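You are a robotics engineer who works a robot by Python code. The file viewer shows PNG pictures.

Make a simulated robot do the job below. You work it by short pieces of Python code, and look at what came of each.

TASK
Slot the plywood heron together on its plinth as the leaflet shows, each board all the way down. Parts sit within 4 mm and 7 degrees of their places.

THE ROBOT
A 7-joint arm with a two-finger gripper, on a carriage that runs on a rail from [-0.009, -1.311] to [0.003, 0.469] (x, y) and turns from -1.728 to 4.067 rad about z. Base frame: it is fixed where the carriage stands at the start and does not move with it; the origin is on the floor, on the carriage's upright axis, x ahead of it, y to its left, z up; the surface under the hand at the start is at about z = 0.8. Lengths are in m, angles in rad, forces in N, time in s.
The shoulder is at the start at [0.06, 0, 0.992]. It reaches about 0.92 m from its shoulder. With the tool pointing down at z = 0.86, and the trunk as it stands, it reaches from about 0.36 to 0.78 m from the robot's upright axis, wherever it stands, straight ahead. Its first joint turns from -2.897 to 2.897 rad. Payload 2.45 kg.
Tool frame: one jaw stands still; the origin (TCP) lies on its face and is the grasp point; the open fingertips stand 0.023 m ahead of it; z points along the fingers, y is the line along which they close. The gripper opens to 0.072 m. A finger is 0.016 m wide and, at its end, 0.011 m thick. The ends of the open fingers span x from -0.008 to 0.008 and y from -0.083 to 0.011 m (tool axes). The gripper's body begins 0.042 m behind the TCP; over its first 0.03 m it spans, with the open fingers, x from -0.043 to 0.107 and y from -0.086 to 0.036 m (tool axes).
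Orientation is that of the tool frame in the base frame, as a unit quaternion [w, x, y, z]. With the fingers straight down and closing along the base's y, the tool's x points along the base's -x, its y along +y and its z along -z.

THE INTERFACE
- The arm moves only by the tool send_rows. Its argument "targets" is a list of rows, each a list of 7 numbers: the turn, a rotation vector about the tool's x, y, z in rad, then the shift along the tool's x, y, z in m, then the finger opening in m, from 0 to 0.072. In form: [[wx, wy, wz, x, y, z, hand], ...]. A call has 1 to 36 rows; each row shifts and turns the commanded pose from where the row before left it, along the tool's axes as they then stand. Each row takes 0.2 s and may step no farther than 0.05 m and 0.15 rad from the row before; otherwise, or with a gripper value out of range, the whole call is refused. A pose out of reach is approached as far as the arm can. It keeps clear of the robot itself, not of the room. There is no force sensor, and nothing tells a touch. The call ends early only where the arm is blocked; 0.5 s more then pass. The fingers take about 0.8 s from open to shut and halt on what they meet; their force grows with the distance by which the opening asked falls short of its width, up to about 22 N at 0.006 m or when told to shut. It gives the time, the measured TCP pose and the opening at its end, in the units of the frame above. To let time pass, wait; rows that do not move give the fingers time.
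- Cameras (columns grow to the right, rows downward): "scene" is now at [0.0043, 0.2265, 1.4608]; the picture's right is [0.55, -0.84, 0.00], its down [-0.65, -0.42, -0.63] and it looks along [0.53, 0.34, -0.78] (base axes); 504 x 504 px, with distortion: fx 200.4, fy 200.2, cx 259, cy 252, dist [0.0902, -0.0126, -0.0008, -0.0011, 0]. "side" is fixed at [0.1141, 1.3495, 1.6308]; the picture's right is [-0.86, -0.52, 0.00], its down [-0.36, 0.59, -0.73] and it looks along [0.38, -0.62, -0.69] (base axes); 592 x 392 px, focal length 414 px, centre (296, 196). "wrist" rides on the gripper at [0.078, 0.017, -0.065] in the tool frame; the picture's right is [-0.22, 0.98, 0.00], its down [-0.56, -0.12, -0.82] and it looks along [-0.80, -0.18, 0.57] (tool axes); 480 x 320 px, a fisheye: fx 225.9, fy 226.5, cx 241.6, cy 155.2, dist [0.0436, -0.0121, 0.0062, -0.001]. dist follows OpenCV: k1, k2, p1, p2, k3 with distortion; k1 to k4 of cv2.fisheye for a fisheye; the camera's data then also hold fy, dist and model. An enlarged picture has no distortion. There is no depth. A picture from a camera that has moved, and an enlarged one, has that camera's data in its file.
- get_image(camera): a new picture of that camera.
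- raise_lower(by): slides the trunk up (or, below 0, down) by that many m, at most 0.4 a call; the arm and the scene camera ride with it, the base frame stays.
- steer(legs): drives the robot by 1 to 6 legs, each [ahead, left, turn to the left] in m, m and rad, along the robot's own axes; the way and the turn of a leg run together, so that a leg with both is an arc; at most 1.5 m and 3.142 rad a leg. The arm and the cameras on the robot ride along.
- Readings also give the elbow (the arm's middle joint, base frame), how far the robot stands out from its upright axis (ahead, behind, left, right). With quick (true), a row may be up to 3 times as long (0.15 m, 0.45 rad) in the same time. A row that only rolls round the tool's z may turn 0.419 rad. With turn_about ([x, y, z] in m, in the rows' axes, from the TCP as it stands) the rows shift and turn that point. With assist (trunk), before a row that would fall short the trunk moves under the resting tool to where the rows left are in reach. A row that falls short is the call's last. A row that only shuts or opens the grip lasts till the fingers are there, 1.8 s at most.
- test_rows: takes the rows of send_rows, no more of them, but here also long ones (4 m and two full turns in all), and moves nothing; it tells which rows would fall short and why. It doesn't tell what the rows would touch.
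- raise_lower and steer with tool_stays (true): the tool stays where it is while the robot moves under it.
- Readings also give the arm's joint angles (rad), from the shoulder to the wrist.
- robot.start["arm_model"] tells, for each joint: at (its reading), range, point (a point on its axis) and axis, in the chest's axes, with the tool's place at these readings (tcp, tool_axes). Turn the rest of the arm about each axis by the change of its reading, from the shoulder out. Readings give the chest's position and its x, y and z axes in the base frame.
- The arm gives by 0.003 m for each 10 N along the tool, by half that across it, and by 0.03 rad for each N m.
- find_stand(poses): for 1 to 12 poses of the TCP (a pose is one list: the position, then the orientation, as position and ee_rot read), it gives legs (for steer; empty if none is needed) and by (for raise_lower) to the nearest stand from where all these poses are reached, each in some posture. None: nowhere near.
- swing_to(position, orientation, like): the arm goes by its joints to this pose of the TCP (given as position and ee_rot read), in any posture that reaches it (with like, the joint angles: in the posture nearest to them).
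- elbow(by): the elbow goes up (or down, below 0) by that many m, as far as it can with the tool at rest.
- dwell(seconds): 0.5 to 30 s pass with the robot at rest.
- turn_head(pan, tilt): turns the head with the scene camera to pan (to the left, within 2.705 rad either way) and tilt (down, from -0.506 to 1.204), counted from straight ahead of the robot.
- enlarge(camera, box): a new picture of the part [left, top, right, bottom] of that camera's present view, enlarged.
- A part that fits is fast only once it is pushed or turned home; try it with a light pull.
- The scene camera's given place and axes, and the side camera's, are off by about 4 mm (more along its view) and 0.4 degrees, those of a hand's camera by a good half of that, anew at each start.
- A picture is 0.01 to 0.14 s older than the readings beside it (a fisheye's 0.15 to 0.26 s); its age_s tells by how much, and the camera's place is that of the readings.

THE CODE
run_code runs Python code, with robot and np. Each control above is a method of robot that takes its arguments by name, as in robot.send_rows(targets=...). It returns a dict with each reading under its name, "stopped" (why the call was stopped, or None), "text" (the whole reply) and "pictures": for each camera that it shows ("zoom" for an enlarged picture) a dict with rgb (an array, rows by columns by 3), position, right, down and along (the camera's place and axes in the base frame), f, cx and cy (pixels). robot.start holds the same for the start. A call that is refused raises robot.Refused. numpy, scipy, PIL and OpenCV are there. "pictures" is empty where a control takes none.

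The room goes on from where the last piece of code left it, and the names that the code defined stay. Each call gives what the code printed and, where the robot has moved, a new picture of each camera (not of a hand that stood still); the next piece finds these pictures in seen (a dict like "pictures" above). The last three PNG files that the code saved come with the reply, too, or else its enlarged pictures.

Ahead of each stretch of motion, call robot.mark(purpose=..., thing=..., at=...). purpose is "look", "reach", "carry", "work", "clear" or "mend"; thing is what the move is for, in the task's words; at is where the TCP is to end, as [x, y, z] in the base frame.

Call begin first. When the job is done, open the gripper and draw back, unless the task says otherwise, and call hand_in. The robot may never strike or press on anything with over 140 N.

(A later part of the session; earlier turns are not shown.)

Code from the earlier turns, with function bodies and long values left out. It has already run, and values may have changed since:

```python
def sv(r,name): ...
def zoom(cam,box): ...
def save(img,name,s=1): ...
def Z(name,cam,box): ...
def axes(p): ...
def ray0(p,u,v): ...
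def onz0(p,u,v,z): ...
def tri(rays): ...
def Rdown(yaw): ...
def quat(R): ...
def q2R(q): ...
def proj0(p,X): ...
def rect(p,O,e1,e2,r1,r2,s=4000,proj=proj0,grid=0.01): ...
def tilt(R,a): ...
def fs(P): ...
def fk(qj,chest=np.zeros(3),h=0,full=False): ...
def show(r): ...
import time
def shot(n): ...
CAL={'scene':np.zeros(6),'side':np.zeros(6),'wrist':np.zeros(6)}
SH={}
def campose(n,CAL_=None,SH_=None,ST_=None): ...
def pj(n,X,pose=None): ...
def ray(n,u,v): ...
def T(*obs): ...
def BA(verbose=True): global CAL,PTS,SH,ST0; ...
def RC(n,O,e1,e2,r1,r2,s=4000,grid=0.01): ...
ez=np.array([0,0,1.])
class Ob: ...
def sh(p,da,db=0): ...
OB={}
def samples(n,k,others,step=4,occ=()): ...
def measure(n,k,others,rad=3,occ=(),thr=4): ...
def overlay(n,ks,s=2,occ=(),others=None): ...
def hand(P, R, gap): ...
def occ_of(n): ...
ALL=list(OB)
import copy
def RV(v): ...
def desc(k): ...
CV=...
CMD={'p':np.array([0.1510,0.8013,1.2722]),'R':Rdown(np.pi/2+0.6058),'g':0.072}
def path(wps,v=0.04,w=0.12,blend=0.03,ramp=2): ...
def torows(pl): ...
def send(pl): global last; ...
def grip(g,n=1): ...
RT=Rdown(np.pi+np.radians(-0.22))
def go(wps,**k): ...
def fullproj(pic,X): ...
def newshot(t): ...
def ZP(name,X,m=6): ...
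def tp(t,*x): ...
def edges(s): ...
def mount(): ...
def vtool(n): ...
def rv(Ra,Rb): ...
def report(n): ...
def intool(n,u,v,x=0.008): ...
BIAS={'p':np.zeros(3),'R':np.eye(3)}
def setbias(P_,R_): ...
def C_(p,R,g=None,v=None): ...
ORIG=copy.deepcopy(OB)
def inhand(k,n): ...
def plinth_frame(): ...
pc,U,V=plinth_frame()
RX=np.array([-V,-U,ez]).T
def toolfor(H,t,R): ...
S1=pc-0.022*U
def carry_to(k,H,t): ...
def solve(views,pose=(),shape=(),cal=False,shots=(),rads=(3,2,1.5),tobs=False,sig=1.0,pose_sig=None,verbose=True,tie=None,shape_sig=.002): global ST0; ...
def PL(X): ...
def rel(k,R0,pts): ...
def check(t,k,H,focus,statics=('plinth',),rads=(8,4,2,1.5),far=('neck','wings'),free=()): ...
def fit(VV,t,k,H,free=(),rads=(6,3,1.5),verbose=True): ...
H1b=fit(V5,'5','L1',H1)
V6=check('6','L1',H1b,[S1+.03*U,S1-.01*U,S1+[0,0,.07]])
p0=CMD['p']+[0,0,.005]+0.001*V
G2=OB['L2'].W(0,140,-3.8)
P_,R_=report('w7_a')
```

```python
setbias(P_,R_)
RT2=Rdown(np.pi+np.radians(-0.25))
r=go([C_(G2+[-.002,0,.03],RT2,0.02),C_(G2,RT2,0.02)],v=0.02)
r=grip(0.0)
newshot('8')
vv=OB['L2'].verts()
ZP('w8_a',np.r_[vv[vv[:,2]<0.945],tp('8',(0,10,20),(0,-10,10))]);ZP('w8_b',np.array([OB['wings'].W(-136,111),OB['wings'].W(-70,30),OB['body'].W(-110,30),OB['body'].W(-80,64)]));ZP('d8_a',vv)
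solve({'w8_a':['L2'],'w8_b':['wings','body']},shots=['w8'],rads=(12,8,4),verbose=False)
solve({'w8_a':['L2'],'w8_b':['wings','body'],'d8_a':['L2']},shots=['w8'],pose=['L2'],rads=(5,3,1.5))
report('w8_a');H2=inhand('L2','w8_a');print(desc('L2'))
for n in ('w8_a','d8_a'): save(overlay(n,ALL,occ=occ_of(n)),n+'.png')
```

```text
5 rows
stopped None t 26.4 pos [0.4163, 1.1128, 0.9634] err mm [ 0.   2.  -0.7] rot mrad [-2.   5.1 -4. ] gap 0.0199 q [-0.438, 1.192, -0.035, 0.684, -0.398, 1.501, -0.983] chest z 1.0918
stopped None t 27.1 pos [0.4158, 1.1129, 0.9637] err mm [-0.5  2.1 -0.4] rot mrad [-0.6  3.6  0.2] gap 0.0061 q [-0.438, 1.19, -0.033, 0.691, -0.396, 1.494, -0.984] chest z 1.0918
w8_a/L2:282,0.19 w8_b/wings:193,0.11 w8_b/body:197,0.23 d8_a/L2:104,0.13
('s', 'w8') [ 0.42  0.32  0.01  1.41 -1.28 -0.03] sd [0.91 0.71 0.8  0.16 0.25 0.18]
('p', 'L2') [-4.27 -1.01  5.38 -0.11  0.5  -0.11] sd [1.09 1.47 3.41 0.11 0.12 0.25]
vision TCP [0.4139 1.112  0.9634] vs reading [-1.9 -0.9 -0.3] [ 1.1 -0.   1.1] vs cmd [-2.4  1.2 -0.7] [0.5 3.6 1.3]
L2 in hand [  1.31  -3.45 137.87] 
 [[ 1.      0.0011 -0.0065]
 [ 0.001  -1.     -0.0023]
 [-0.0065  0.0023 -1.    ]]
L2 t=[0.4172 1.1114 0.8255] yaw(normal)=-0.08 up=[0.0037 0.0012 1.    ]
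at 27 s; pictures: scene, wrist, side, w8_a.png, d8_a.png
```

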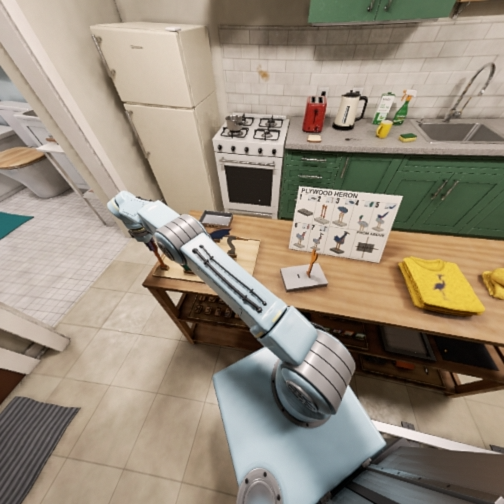

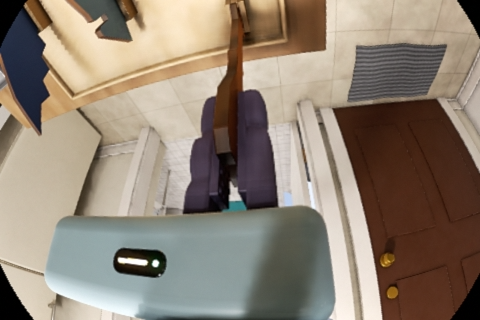

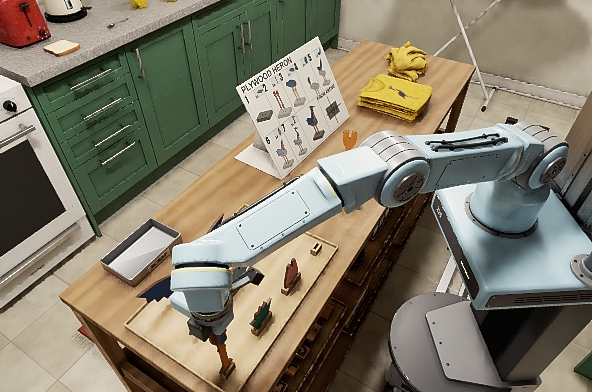

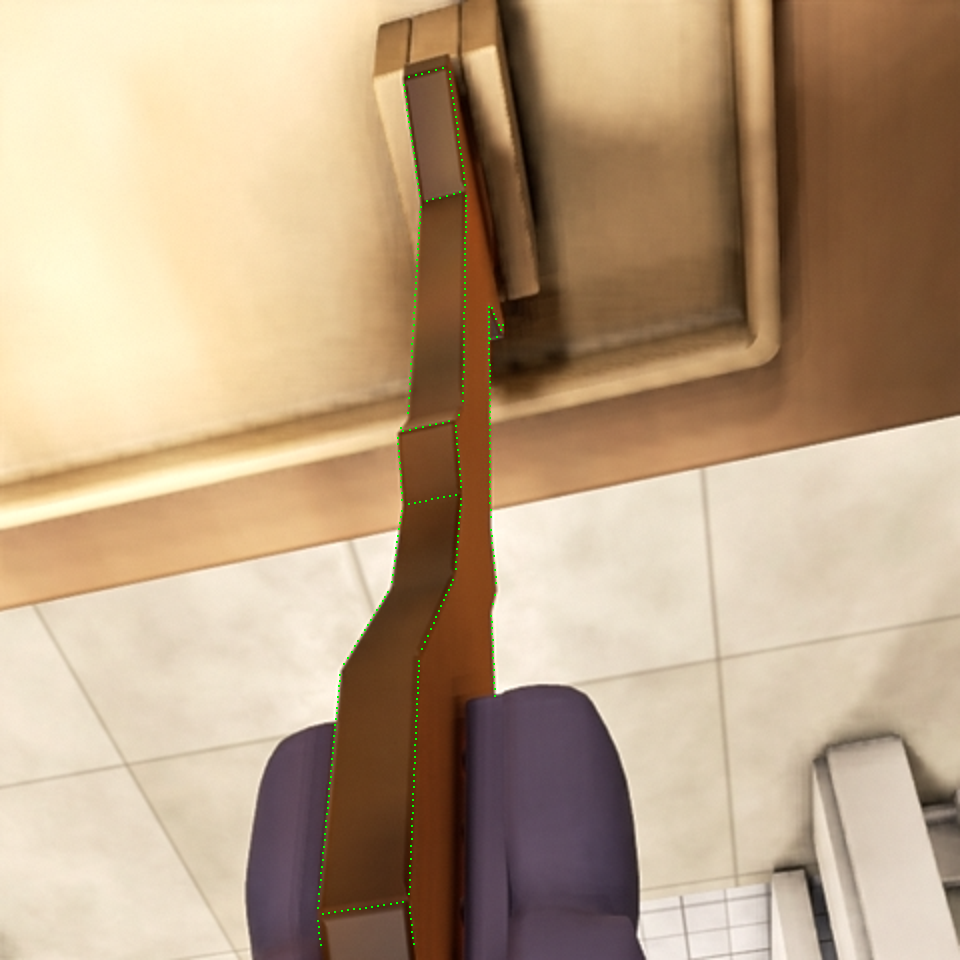

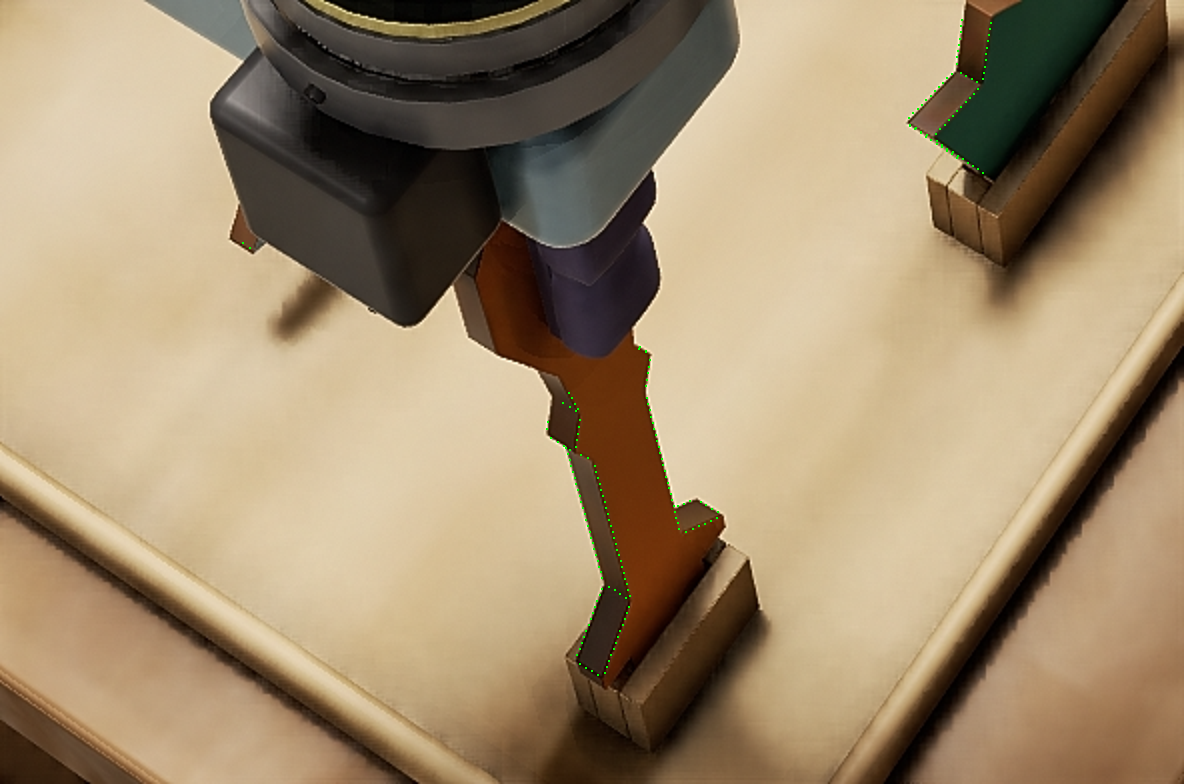

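```python
S2=pc+0.022*U
Pp,Rp=toolfor(H2,S2,RX)
robot.mark(purpose='carry',thing='second leg',at=[float(x) for x in Pp])
r=go([(CMD['p']+[-.0007,0,.004],None),(CMD['p']+[-.0007,0,.042],None)],v=0.009,ramp=1,blend=0)
newshot('9');carry_to('L2',H2,'9')
vv=OB['L2'].verts()
ZP('w9_a',np.r_[vv[vv[:,2]<0.98],tp('9',(0,10,20),(0,-10,10))]);ZP('d9_a',vv)
P_,R_=vtool('w9_a');OB['L2'].t=P_+R_@H2[0];OB['L2'].R=R_@H2[1]
for n in ('w9_a','d9_a'): save(overlay(n,ALL,occ=occ_of(n)),n+'.png')
```

```text
6 rows
stopped None t 28.6 pos [0.4158, 1.1114, 1.0062] err mm [0.2 0.6 0.1] rot mrad [-0.6 -2.   1.6] gap 0.0061 q [-0.442, 1.15, -0.047, 0.648, -0.431, 1.599, -1.026] chest z 1.0918
at 29 s; pictures: scene, wrist, side, w9_a.png, d9_a.png
```

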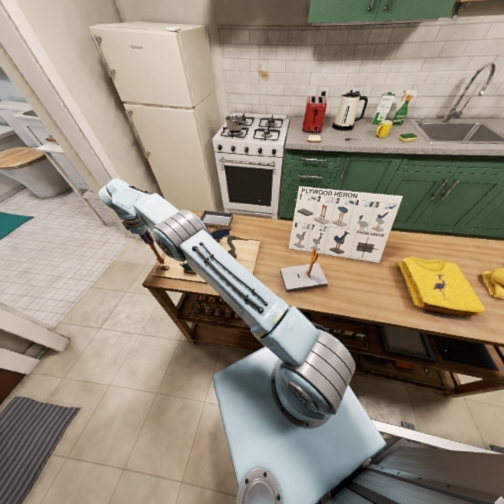

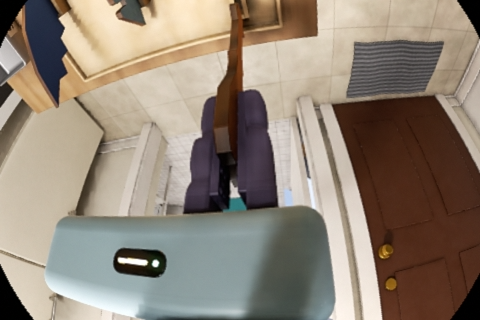

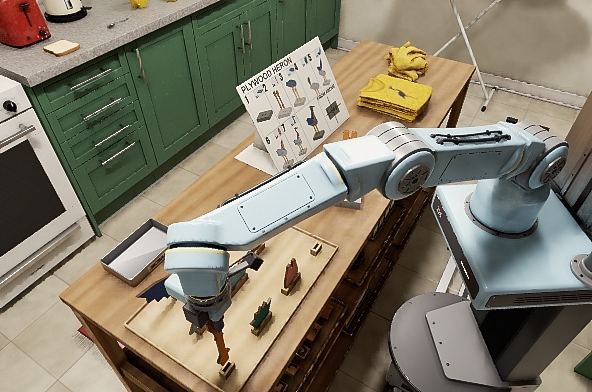

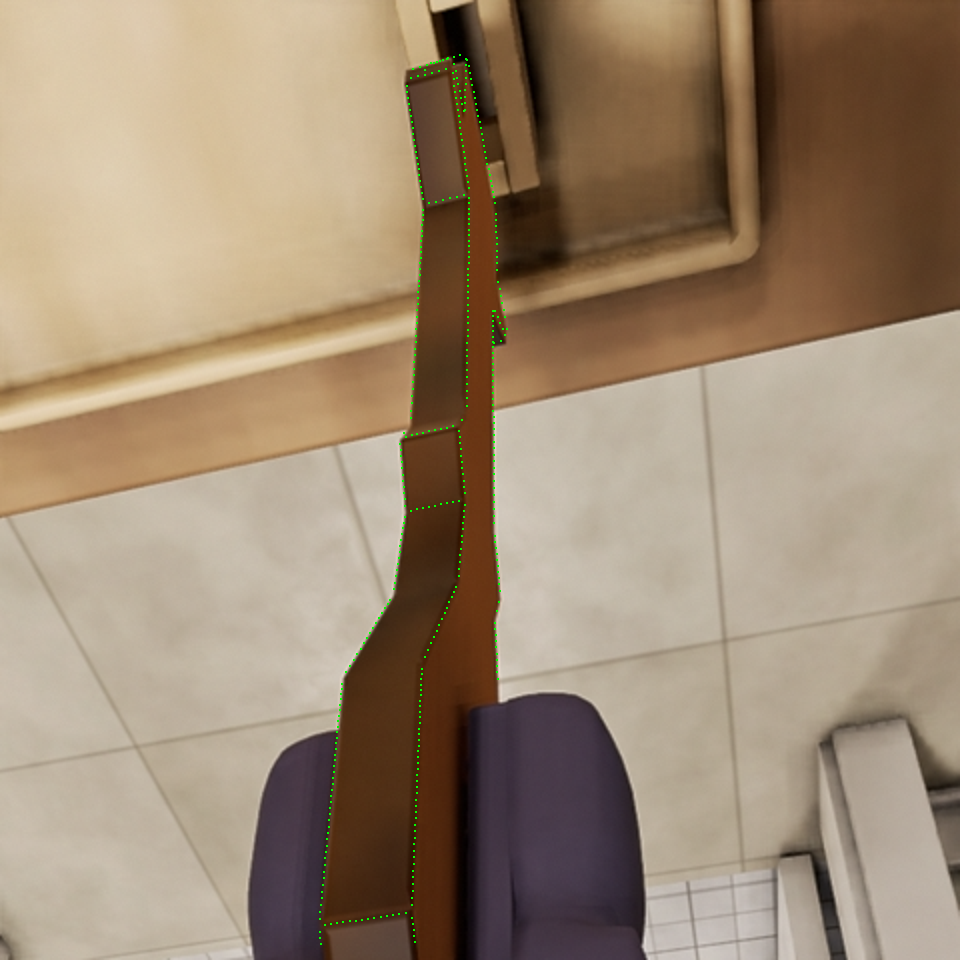

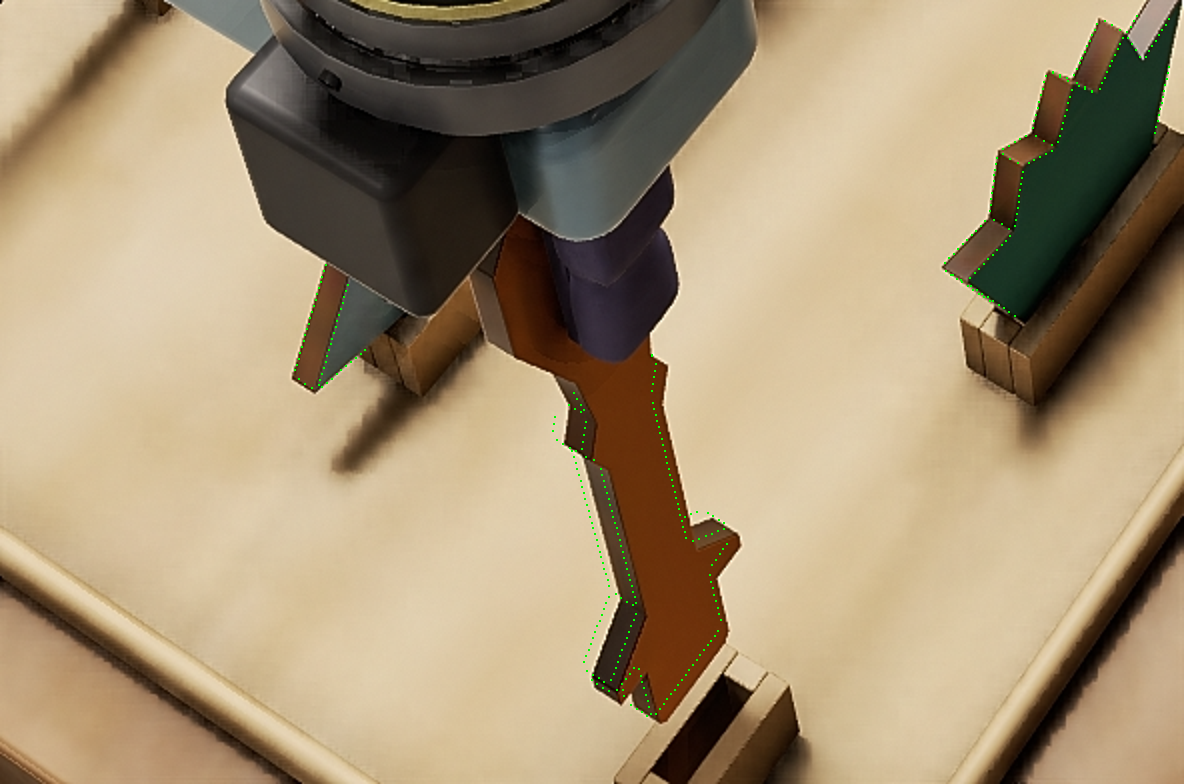

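```python
BIAS['p']=np.array([.0003,.0004,0]);BIAS['R']=RV([-.002,-.003,.004])
r=go([([0.405,1.075,1.05],None),([0.40,1.0,1.08],None),C_([0.425,0.66,1.075],Rp),C_(Pp+[0,0,.06],Rp),C_(Pp+[0,0,.028],Rp,None,0.015)],v=0.045,blend=0.03)
V10=check('10','L2',H2,[S2+.01*U,S2-.05*U,S2+[0,0,.09]],statics=('plinth','L1'))
H2=fit(V10,'10','L2',H2);rel('L2',RX,[(0,-22),(0,0),(0,155)])
for n in ('w10_c','d10_b'): save(overlay(n,ALL,occ=occ_of(n)),n+'.png')
```

```text
22 rows
stopped None t 33.5 pos [0.4589, 0.5114, 0.991] err mm [ 0.9  0.2 -1. ] rot mrad [-1.3 -0.   0.2] gap 0.0061 q [0.311, 0.483, -0.339, 2.175, 0.161, 0.609, -0.775] chest z 1.0909
w10_a/L2:391,0.20 w10_a/plinth:84,0.09 w10_a/L1:253,0.54 w10_b/L2:246,0.20 w10_b/plinth:159,0.10 w10_b/L1:286,0.20 w10_c/L2:345,0.18 w10_c/plinth:86,0.09 w10_c/L1:313,0.23 d10_a/L2:152,0.34 d10_a/plinth:242,0.10 d10_a/L1:71,0.57 d10_b/L2:217,0.36 d10_b/plinth:130,0.08 d10_b/L1:107,0.57 d10_c/L2:188,0.31 d10_c/plinth:234,0.15 d10_c/L1:93,0.51 w10_d/neck:265,0.24 w10_d/wings:206,0.10
('s', 'w10') [-0.9   2.46  0.57  0.64  0.42  1.3 ] sd [0.37 0.31 0.2  0.09 0.08 0.1 ]
('p', 'L2') [ 3.37  0.85  1.69 -0.14  0.33 -0.11] sd [0.41 0.52 1.5  0.03 0.04 0.07]
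vision TCP [0.4593 0.5115 0.9908] vs reading [ 0.4  0.1 -0.2] [ 2.2 -2.1  2.2] vs cmd [ 1.3  0.3 -1.2] [ 0.9 -2.2  2.4]
L2 in hand [  1.12  -3.81 138.04] 
 [[ 1.     -0.0008 -0.006 ]
 [-0.0008 -1.      0.0008]
 [-0.006  -0.0007 -1.    ]]
L2 rot about U,V,z (mrad) [-0.7 -0.1  0.2] pts [[21.67, 1.12, 4.61], [21.68, 1.1, 26.61], [21.68, 0.99, 181.61]]
at 33 s; pictures: scene, wrist, side, w10_c.png, d10_b.png
```

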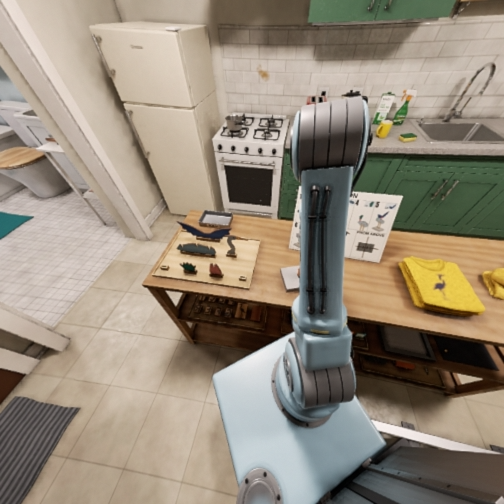

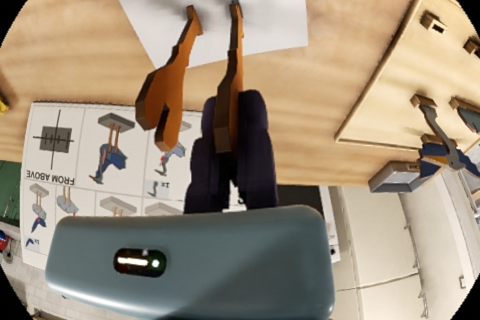

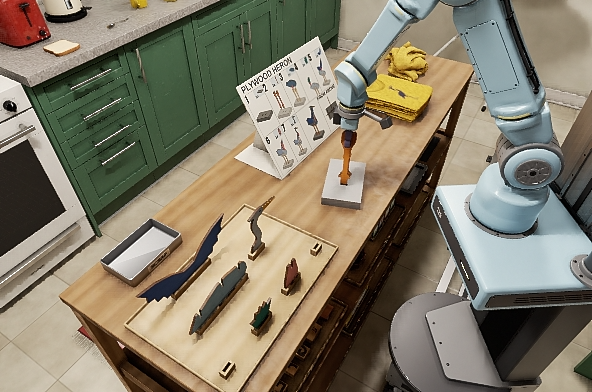

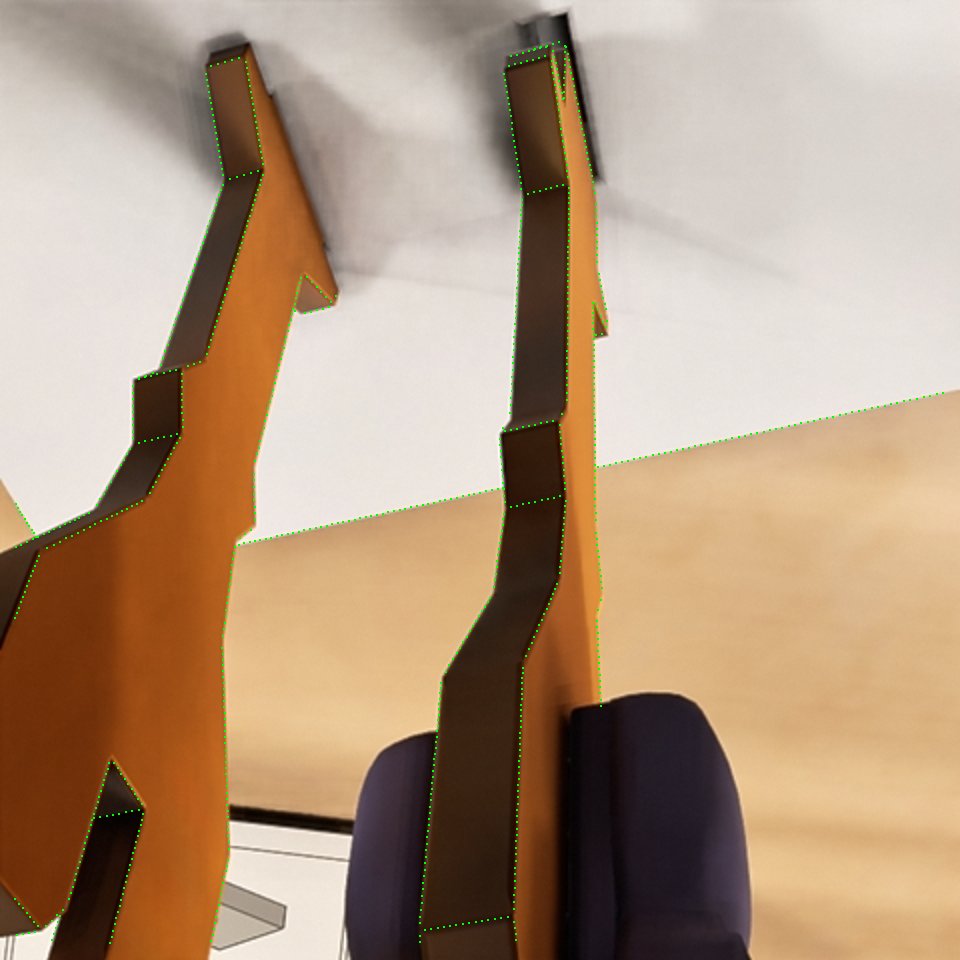

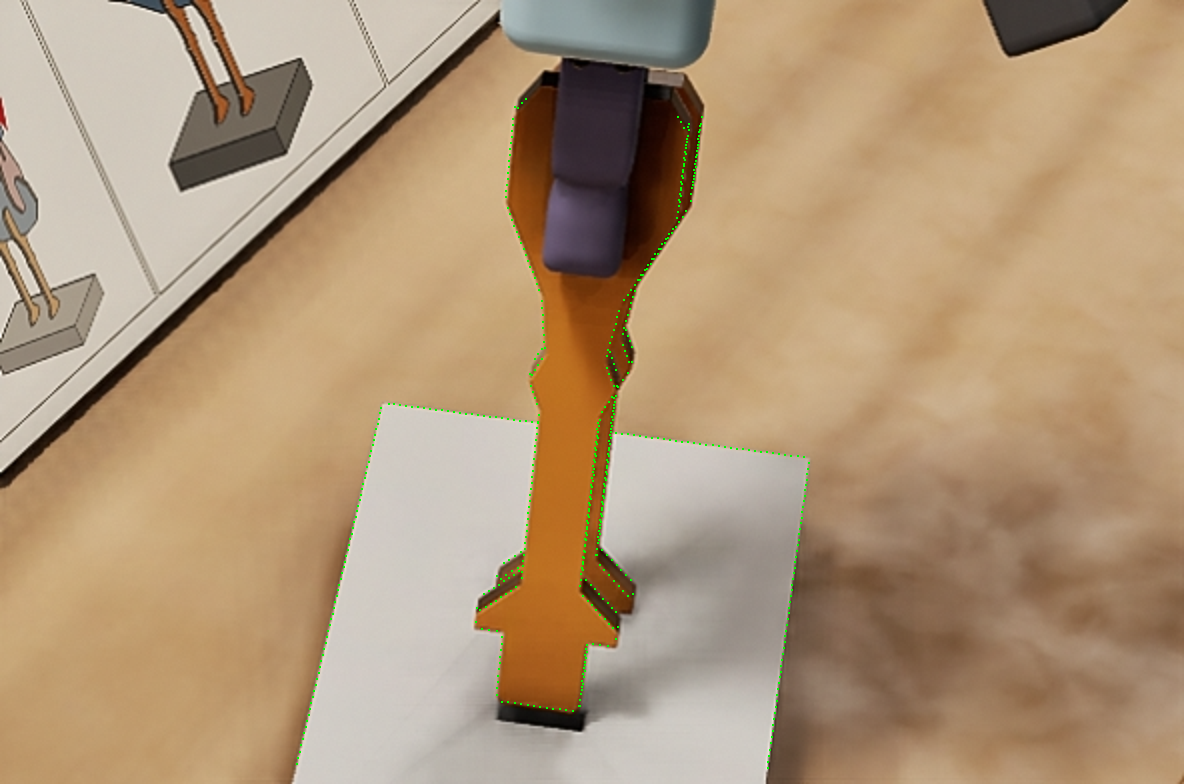

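```python
P_,R_=vtool('w10_a');setbias(P_,R_)
Pp,Rp=toolfor(H2,S2+[0,0,.0005],RX)
robot.mark(purpose='work',thing='second leg',at=[float(x) for x in Pp])
r=go([C_(Pp+[0,0,.024]-.0003*V,Rp,None,0.002),C_(Pp+[0,0,.016]-.0003*V,Rp,None,0.004),C_(Pp-.0008*V,Rp),C_(Pp+[0,0,-.004]-.0016*V,Rp,None,.003)],v=0.007,ramp=0,blend=0)
V11=check('11','L2',H2,[S2+.01*U,S2-.05*U,S2+[0,0,.09]],statics=('plinth','L1'));OB['L2'].zmin=pc[2]+.001
H2b=fit(V11,'11','L2',H2,verbose=False);rel('L2',RX,[(0,-22),(0,0),(0,155)])
for n in ('w11_c','d11_b'): save(overlay(n,ALL,occ=occ_of(n)),n+'.png')
```

```text
7 rows
stopped None t 35.1 pos [0.4578, 0.5104, 0.9647] err mm [ 2.3 -0.2  2.8] rot mrad [-0.8 -2.7  0.4] gap 0.0061 q [0.344, 0.538, -0.297, 2.192, 0.22, 0.525, -0.785] chest z 1.0911
vision TCP [0.457  0.5115 0.9662] vs reading [-0.8  1.1  1.5] [ 0.7 -2.1  2.5] vs cmd [1.6 0.9 4.3] [-0.1 -4.8  2.9]
L2 in hand [  0.4   -4.01 139.23] 
 [[ 1.     -0.0036 -0.0042]
 [-0.0036 -1.      0.0013]
 [-0.0042 -0.0013 -1.    ]]
L2 rot about U,V,z (mrad) [-3.9 -2.3  3.3] pts [[21.94, -0.03, -21.16], [21.99, -0.12, 0.84], [22.35, -0.72, 155.84]]
at 35 s; pictures: scene, wrist, side, w11_c.png, d11_b.png
```

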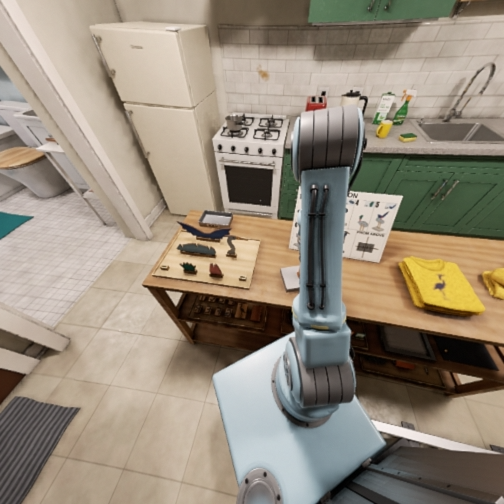

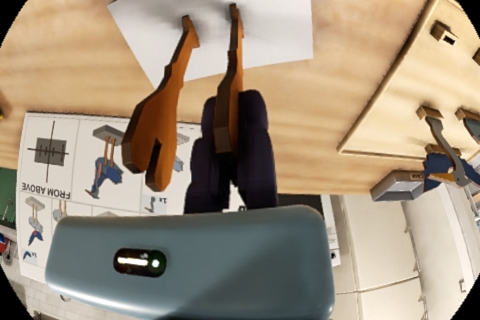

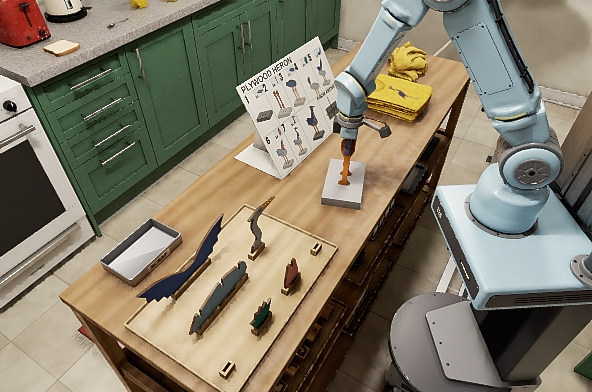

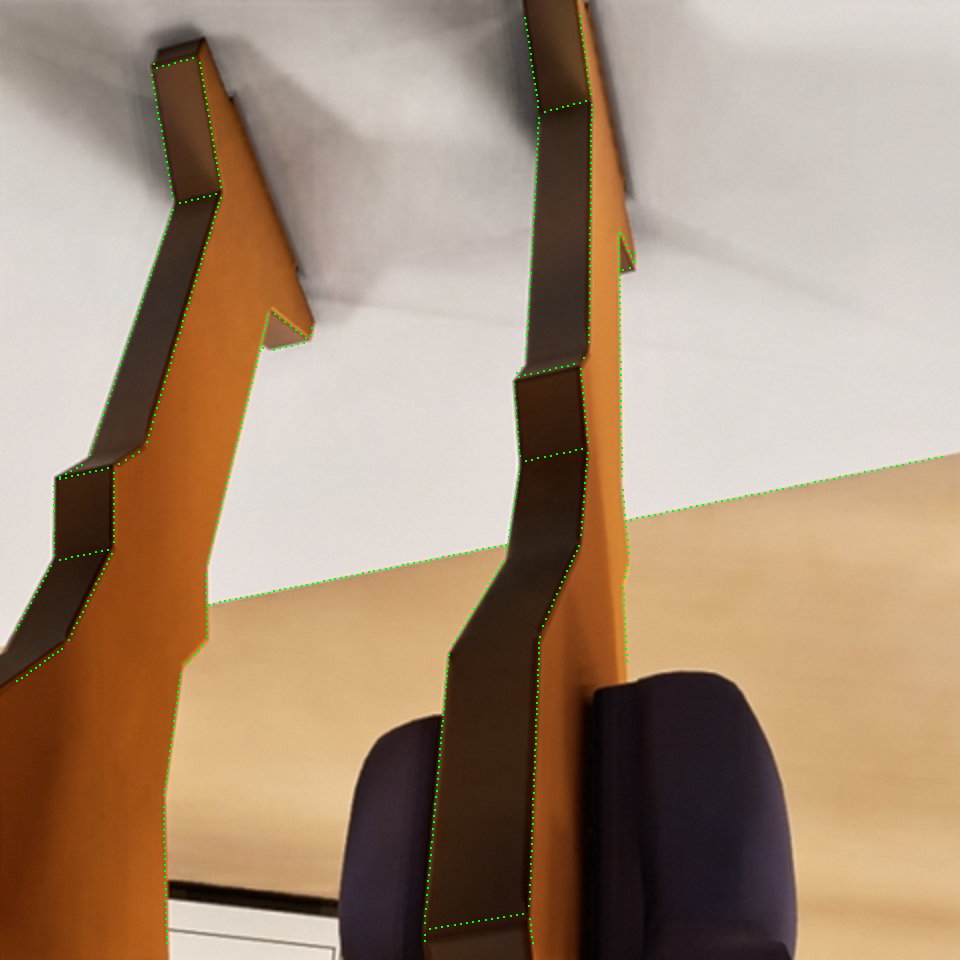

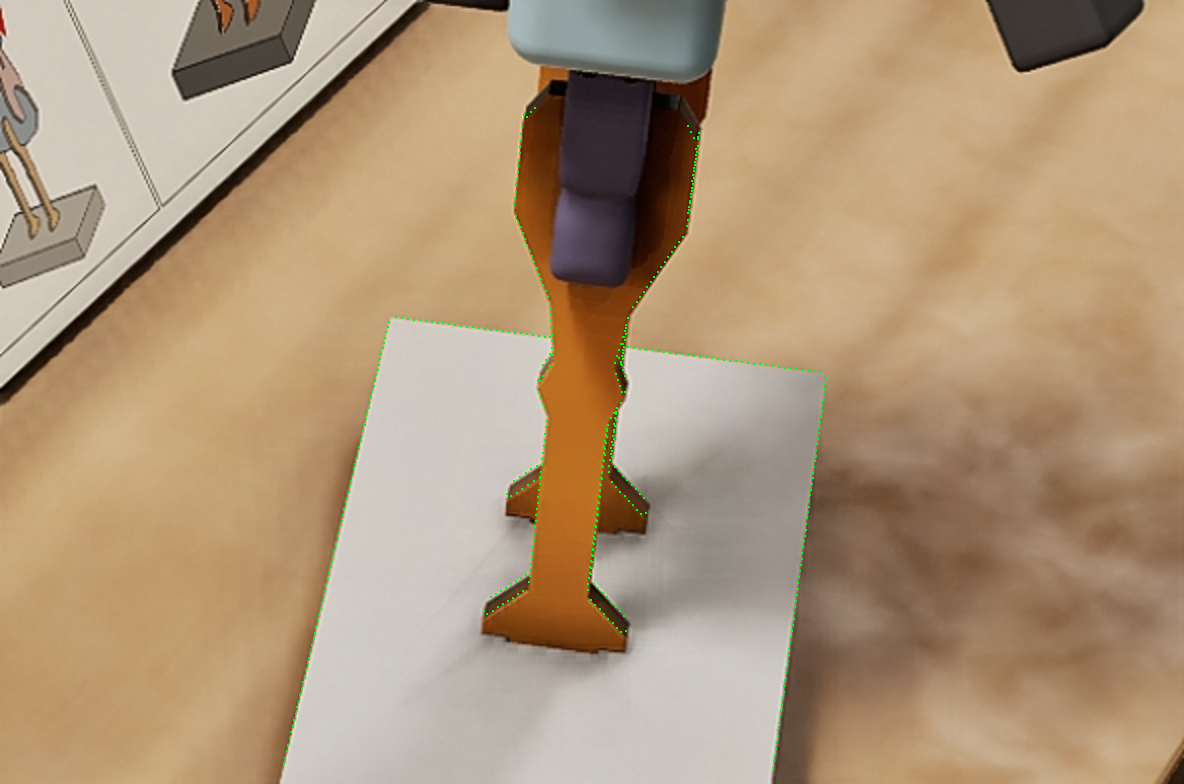

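```python
robot.mark(purpose='clear',thing='second leg',at=[0.457,0.514,1.035])
p0=CMD['p']+[0,0,.004]+0.0012*V
r=send([(p0,CMD['R'],0.0)]);r=grip(0.018)
BIAS['p']=np.array([-.0015,0.0005,0.001]);BIAS['R']=RV([-.002,.001,-.001])
GB=OB['body'].W(0,66,-3.8);print(GB)
robot.mark(purpose='reach',thing='body',at=[float(x) for x in GB])
r=go([(p0+0.003*U+[0,0,.01],None,0.018,0.01),(p0+0.003*U+[0,0,.075],None,0.018,0.03),C_([0.495,0.92,1.02],RT2,0.024),C_(GB+[-0.004,0,.09],RT2,0.024),C_(GB+[-0.004,0,.056],RT2,0.024,.02)],v=0.045,blend=0.025)
newshot('12')
ZP('w12_a',np.r_[OB['body'].verts(),tp('12',(0,10,20),(0,-30,20))]);ZP('w12_b',OB['wings'].verts());ZP('w12_c',np.array([OB['body'].W(30,80),OB['body'].W(-110,30),OB['body'].W(0,30)]))
ZP('s12_a',np.r_[OB['L1'].verts(),OB['L2'].verts(),OB['plinth'].verts()]);ZP('d12_a',np.r_[OB['body'].verts()])
solve({'s12_a':['plinth']},shots=['s12'],verbose=False)
solve({'s12_a':['L1','L2']},pose=['L1','L2'],pose_sig={k:[.03]*3+[.0003]*3 for k in('L1','L2')},rads=(4,2,1.5))
for k in('L1','L2'): rel(k,RX,[(0,0),(0,155)])
solve({n:['body','wings','tail'] for n in('w12_a','w12_b','w12_c')},shots=['w12'],rads=(10,6,3,1.5))
P_,R_=report('w12_a');print('face in tool',[R_.T@(OB['body'].W(a,b,-3)-P_)*1000 for a,b in((0,84),(60,75),(-60,66))])
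for n in ('w12_a','s12_a'): save(overlay(n,ALL,occ=occ_of(n)),n+'.png')
```

```text
stopped None t 35.6 pos [0.4574, 0.5111, 0.9663] err mm [0.8 0.1 0.4] rot mrad [-0.8 -2.7  0.4] gap 0.0061 q [0.34, 0.532, -0.3, 2.19, 0.215, 0.531, -0.784] chest z 1.0908
stopped None t 36.2 pos [0.4584, 0.5118, 0.9675] err mm [1.8 0.8 1.6] rot mrad [-0.8 -2.7  0.4] gap 0.018 q [0.34, 0.532, -0.302, 2.189, 0.215, 0.534, -0.784] chest z 1.0909
[0.5176 0.988  0.8679]
20 rows
stopped None t 40.5 pos [0.5147, 0.9858, 0.9222] err mm [-0.4 -1.7 -0.7] rot mrad [-6.2 -0.4  0.5] gap 0.0236 q [-0.215, 1.093, -0.021, 1.044, -0.305, 1.183, -1.091] chest z 1.0915
s12_a/L1:148,0.14 s12_a/L2:145,0.13
('p', 'L1') [ 0.94 -0.27 -1.14 -0.01 -0.   -0.  ] sd [1.62 2.34 5.44 0.23 0.16 0.28]
('p', 'L2') [-0.21 -2.61 -5.27 -0.02 -0.1  -0.04] sd [1.46 2.38 5.46 0.24 0.15 0.28]
L1 rot about U,V,z (mrad) [-1.2 -2.  -2.4] pts [[-22.06, -0.06, 0.52], [-21.74, -0.24, 155.52]]
L2 rot about U,V,z (mrad) [-1.3 -2.1 -2. ] pts [[22.09, -0.1, 0.8], [22.42, -0.3, 155.8]]
w12_a/body:133,0.33 w12_a/wings:121,0.10 w12_b/body:61,0.25 w12_b/wings:149,0.21 w12_b/tail:42,0.26 w12_c/body:217,0.16
('s', 'w12') [ 0.35  0.52 -1.45  0.4   1.74 -2.83] sd [1.04 0.78 0.74 0.11 0.15 0.17]
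vision TCP [0.5137 0.9865 0.9254] vs reading [-1.   0.7  3.2] [2.5 1.4 0.2] vs cmd [-1.4 -1.   2.5] [-3.8  1.   0.8]
face in tool [array([-1.5902, -4.7564, 39.5093]), array([58.4076, -4.6403, 48.5231]), array([-61.5945,  -4.7229,  57.495 ])]
at 41 s; pictures: scene, wrist, side, w12_a.png, s12_a.png
```

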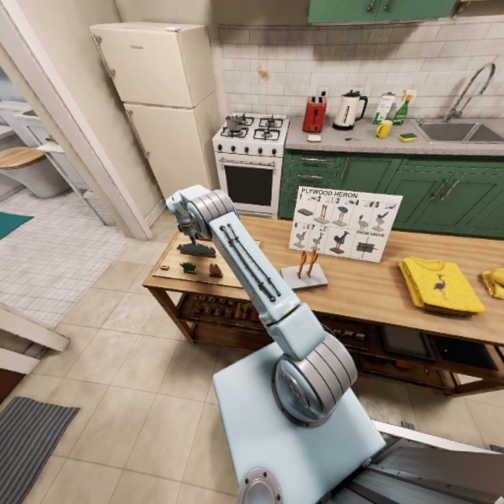

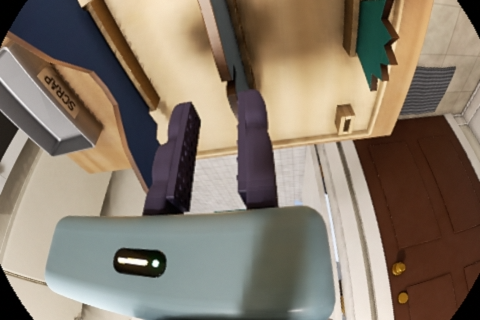

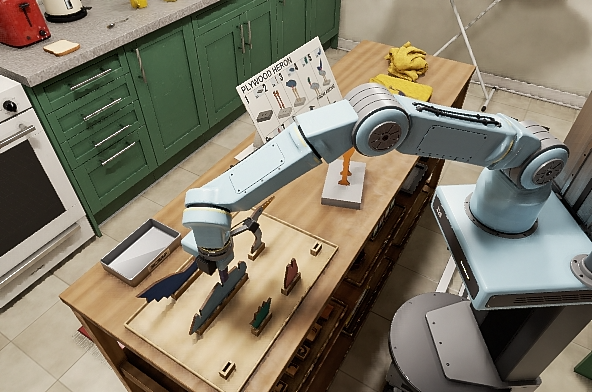

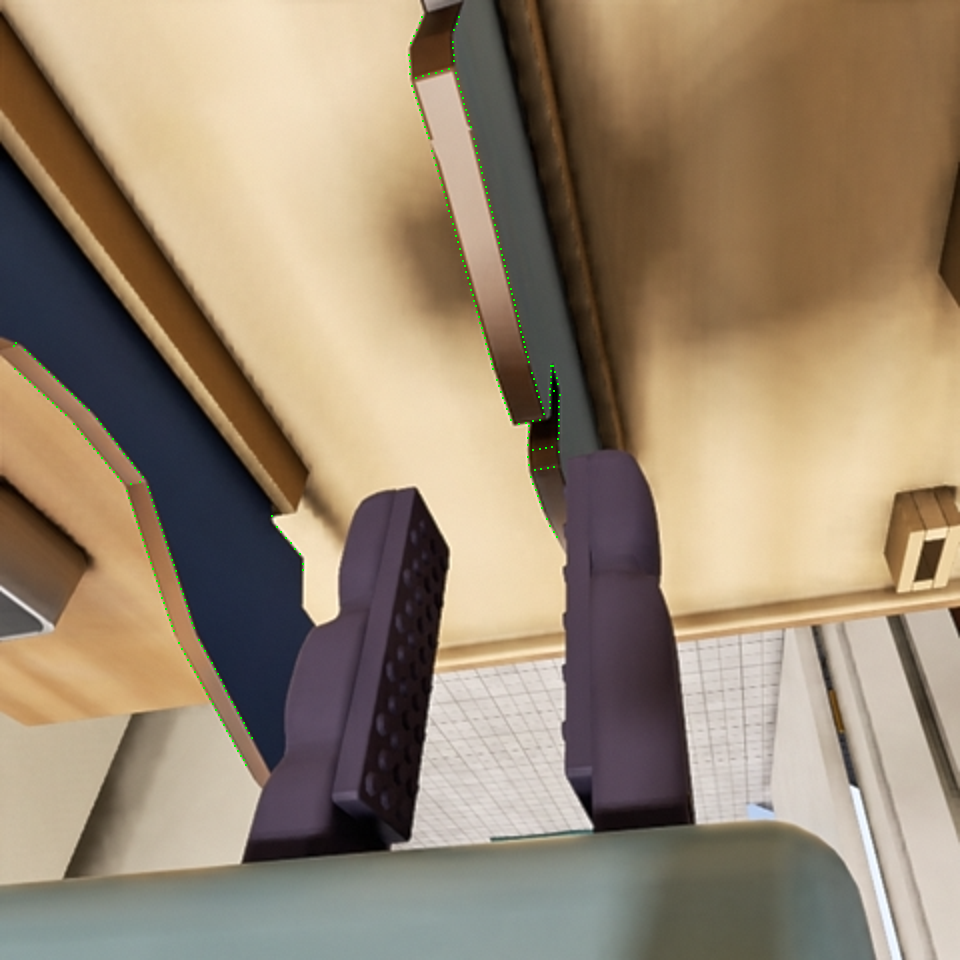

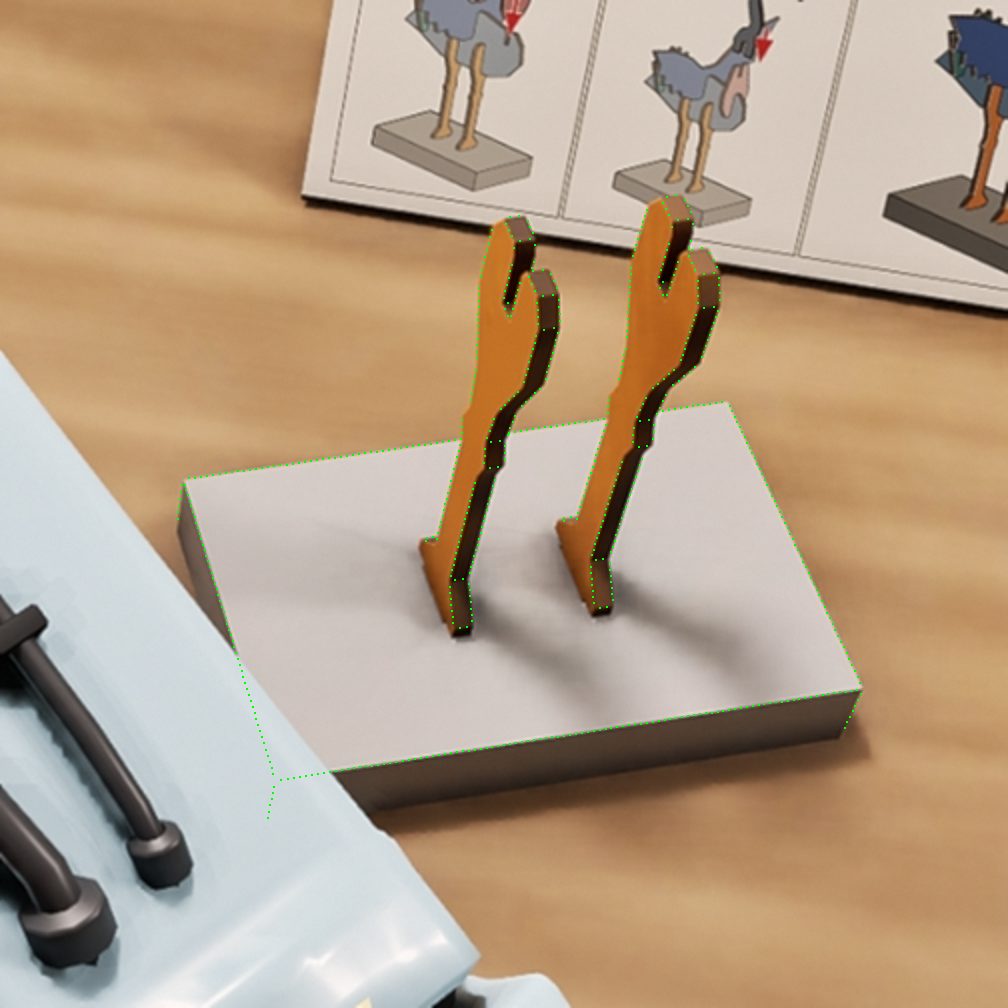

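```python
OB['L1o']=copy.deepcopy(ORIG['L1']);OB['L2o']=copy.deepcopy(ORIG['L2'])
TR=['body','neck','tail','breast','wings']
CV={n:['L1o','L2o','plinth']+TR for n in CV}
CV.update({'w7_a':['L2o'],'w7_b':['wings','body'],'w8_b':['wings','body'],'w3_b':['neck','wings'],'d7_a':['tail','breast','L2o'],'s7_a':['L1','plinth'],'s12_a':['L1','L2'],
 'w12_a':['body','wings'],'w12_b':['body','wings','tail'],'w12_c':['body'],'d12_a':['body','tail'],
 'w10_b':['L1','plinth'],'w10_c':['L1','plinth'],'w10_d':['neck','wings'],'w11_b':['L1','plinth'],'w11_c':['L1','plinth'],'w11_d':['neck','wings']})
shots=sorted({shot(n) for n in CV if n[0]!='d'})
t0=time.time()
solve(CV,pose=list(OB),shape=['L1','plinth']+TR,tie={'L2':'L1','L1o':'L1','L2o':'L1'},cal=True,shots=shots,tobs=True,rads=(2.5,1.5),shape_sig=.001,verbose=False)
print(time.time()-t0)
print({k:np.round(v*1000,1) for k,v in CAL.items()});print({k:np.round(SH[k]*1000,1) for k in shots})
for k in OB: print(desc(k))
pc,U,V=plinth_frame();RX=np.array([-V,-U,ez]).T;RB=np.array([-U,V,ez]).T
for k in('L1','L2'): rel(k,RX,[(0,0),(0,155)])
for k in ('body','wings','L1'): print(k,np.round(OB[k].v*1000,1).tolist())
for n in ('w1_a','w2_a','w3_b','w7_a','w8_b','w10_b','w11_b','w12_a'): P_,R_=report(n)
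print('face in tool',[R_.T@(OB['body'].W(a,b,-3)-P_)*1000 for a,b in((0,84),(60,75),(-60,66))])
for n in ('w12_b','w12_c'): save(overlay(n,ALL,occ=occ_of(n)),n+'.png')
```

```text
23.924307584762573
{'scene': array([-1.1, -3.1, -5.3, -1.1, -1.7,  7.5]), 'side': array([ 2. ,  1.2, -1. , -1.2,  2.4, -0.8]), 'wrist': array([1.6, 2.3, 2.6, 0.3, 0.6, 0.4])}
{'s0': array([-0. , -0.2, -0.1, -0.1, -0.3,  0.4]), 's1': array([ 0.1,  0. ,  0.3,  0.2,  0.2, -0.2]), 's12': array([-0.1,  0.2,  0. ,  0.1,  0. , -0.1]), 's2': array([ 0.1, -0.1, -0. , -0.1,  0. , -0. ]), 's7': array([-0.1, -0. , -0.2, -0.1,  0. , -0.1]), 'w0': array([ 0.7,  0. , -1.5, -0.2, -0. ,  0.5]), 'w1': array([-0.9, -0.6, -0.2, -1. , -0.5, -0.3]), 'w10': array([-0.6,  0.8,  0.8,  0.1,  0.3,  1.3]), 'w11': array([-0. ,  0.6, -0.8,  0.8,  0.4, -0.3]), 'w12': array([-0. , -0.1, -1.1, -0.5,  1.9, -2.1]), 'w2': array([ 0.1, -1.2,  2.1, -0.5,  0.8,  0.3]), 'w3': array([ 0.5,  0.5,  0. ,  0.2, -1.3, -0.5]), 'w7': array([ 0.5,  0.3,  0.8,  0.5, -0.6,  0.6]), 'w8': array([-0. ,  0.1,  0.3,  0.6, -0.9,  0.6])}
L1 t=[0.4732 0.4662 0.8267] yaw(normal)=-70.59 up=[-0.001  0.001  1.   ]
L2 t=[0.4607 0.5075 0.8239] yaw(normal)=-70.64 up=[0.0026 0.0005 1.    ]
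body t=[0.5214 0.9884 0.8017] yaw(normal)=-0.27 up=[0.0047 0.0009 1.    ]
neck t=[0.541  0.8343 0.8003] yaw(normal)=-0.20 up=[-0.0009 -0.0041  1.    ]
tail t=[0.4164 0.9918 0.8009] yaw(normal)=-0.31 up=[ 0.0015 -0.0003  1.    ]
breast t=[0.4158 0.8714 0.7999] yaw(normal)=-0.23 up=[0.     0.0006 1.    ]
wings t=[0.627  0.9808 0.7992] yaw(normal)=-0.25 up=[-0.0007  0.0002  1.    ]
plinth t=[0.4663 0.487  0.8117] yaw(normal)=-170.52 up=[0.9435 0.3315 0.001 ]
L1o t=[0.4154 0.7511 0.8255] yaw(normal)=-0.26 up=[-0.0006  0.      1.    ]
L2o t=[0.4169 1.1119 0.8256] yaw(normal)=-0.34 up=[-0.0004 -0.0004  1.    ]
L1 rot about U,V,z (mrad) [-0.6 -1.3  1. ] pts [[-21.87, -0.4, 1.04], [-21.68, -0.49, 156.04]]
L2 rot about U,V,z (mrad) [ 2.6  0.4 -0. ] pts [[21.19, 1.5, -1.79], [21.12, 1.91, 153.2]]
body [[-111.8, 28.4], [-85.7, 64.4], [-80.3, 64.2], [-78.3, 61.0], [-78.3, 46.2], [-71.7, 46.3], [-71.7, 60.9], [-69.3, 65.7], [-63.3, 66.3], [-45.2, 74.2], [-16.0, 83.8], [-5.1, 83.9], [-3.3, 80.4], [-3.1, 63.1], [3.5, 63.2], [3.4, 80.0], [5.4, 83.9], [15.9, 83.9], [45.9, 76.1], [52.9, 75.4], [54.9, 70.7], [55.0, 54.9], [61.7, 55.0], [61.7, 71.0], [63.3, 74.6], [70.2, 73.9], [82.2, 60.2], [86.1, 36.1], [75.7, 21.8], [49.0, 5.0], [-40.7, 5.9]]
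wings [[0.0, 55.3], [18.0, 57.3], [48.1, 81.4], [92.1, 101.5], [138.2, 111.6], [119.2, 84.6], [122.2, 68.6], [104.1, 62.5], [102.2, 45.6], [84.1, 43.5], [78.1, 27.6], [60.2, 28.5], [50.2, 14.9], [20.0, 4.0]]
L1 [[3.2, 132.6], [3.3, 151.1], [5.3, 155.5], [14.0, 155.5], [18.8, 147.6], [18.9, 123.5], [8.9, 99.4], [6.9, 83.2], [9.9, 75.1], [6.9, 67.5], [6.9, 15.1], [16.8, 4.3], [16.8, -0.0], [10.0, 0.0], [10.0, -22.0]]
vision TCP [0.1507 0.8007 1.2719] vs reading [-0.1 -0.2  0.8] [-0.7 -1.4  0.3] vs cmd [-364.4 -186.8  349. ] [   0.2    1.8 -961.6]
vision TCP [0.4087 0.7496 1.0231] vs reading [-0.2 -0.   0.3] [-1.1  0.1 -3.2] vs cmd [-106.4 -238.   100.2] [ 1.2 -0.4 -2.7]
vision TCP [0.4126 0.7529 0.9661] vs reading [ 0.9  0.8 -1.5] [-1.4 -0.4 -2.5] vs cmd [-102.5 -234.7   43.2] [-9.1  0.6 -2. ]
vision TCP [0.4063 1.1124 1.0221] vs reading [-1.1 -0.6 -1.5] [ 1.3 -1.  -1.2] vs cmd [-108.8  124.9   99.2] [-6.3  2.9 -3.5]
vision TCP [0.4149 1.1126 0.9634] vs reading [-0.9 -0.3 -0.3] [1.6 0.  0.7] vs cmd [-100.2  125.1   40.5] [3.8 2.4 2.6]
vision TCP [0.4593 0.5108 0.9907] vs reading [ 0.4 -0.6 -0.3] [ 1.4 -2.   0.7] vs cmd [ -55.8 -476.7   67.8] [    4.3    -1.8 -1231.2]
vision TCP [0.4574 0.5106 0.966 ] vs reading [-0.4  0.2  1.3] [ 0.6 -0.1  1.6] vs cmd [ -57.7 -476.9   43.1] [    4.     -2.2 -1230.2]
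vision TCP [0.5148 0.987  0.9252] vs reading [0.1 1.2 3. ] [ 2.8  1.2 -0.5] vs cmd [-0.3 -0.6  2.3] [-3.4  0.8  0.1]
face in tool [array([-1.532 , -3.9862, 39.4659]), array([58.4637, -3.8577, 48.4937]), array([-61.5404,  -3.9844,  57.4378])]
at 41 s; pictures: w12_b.png, w12_c.png
```

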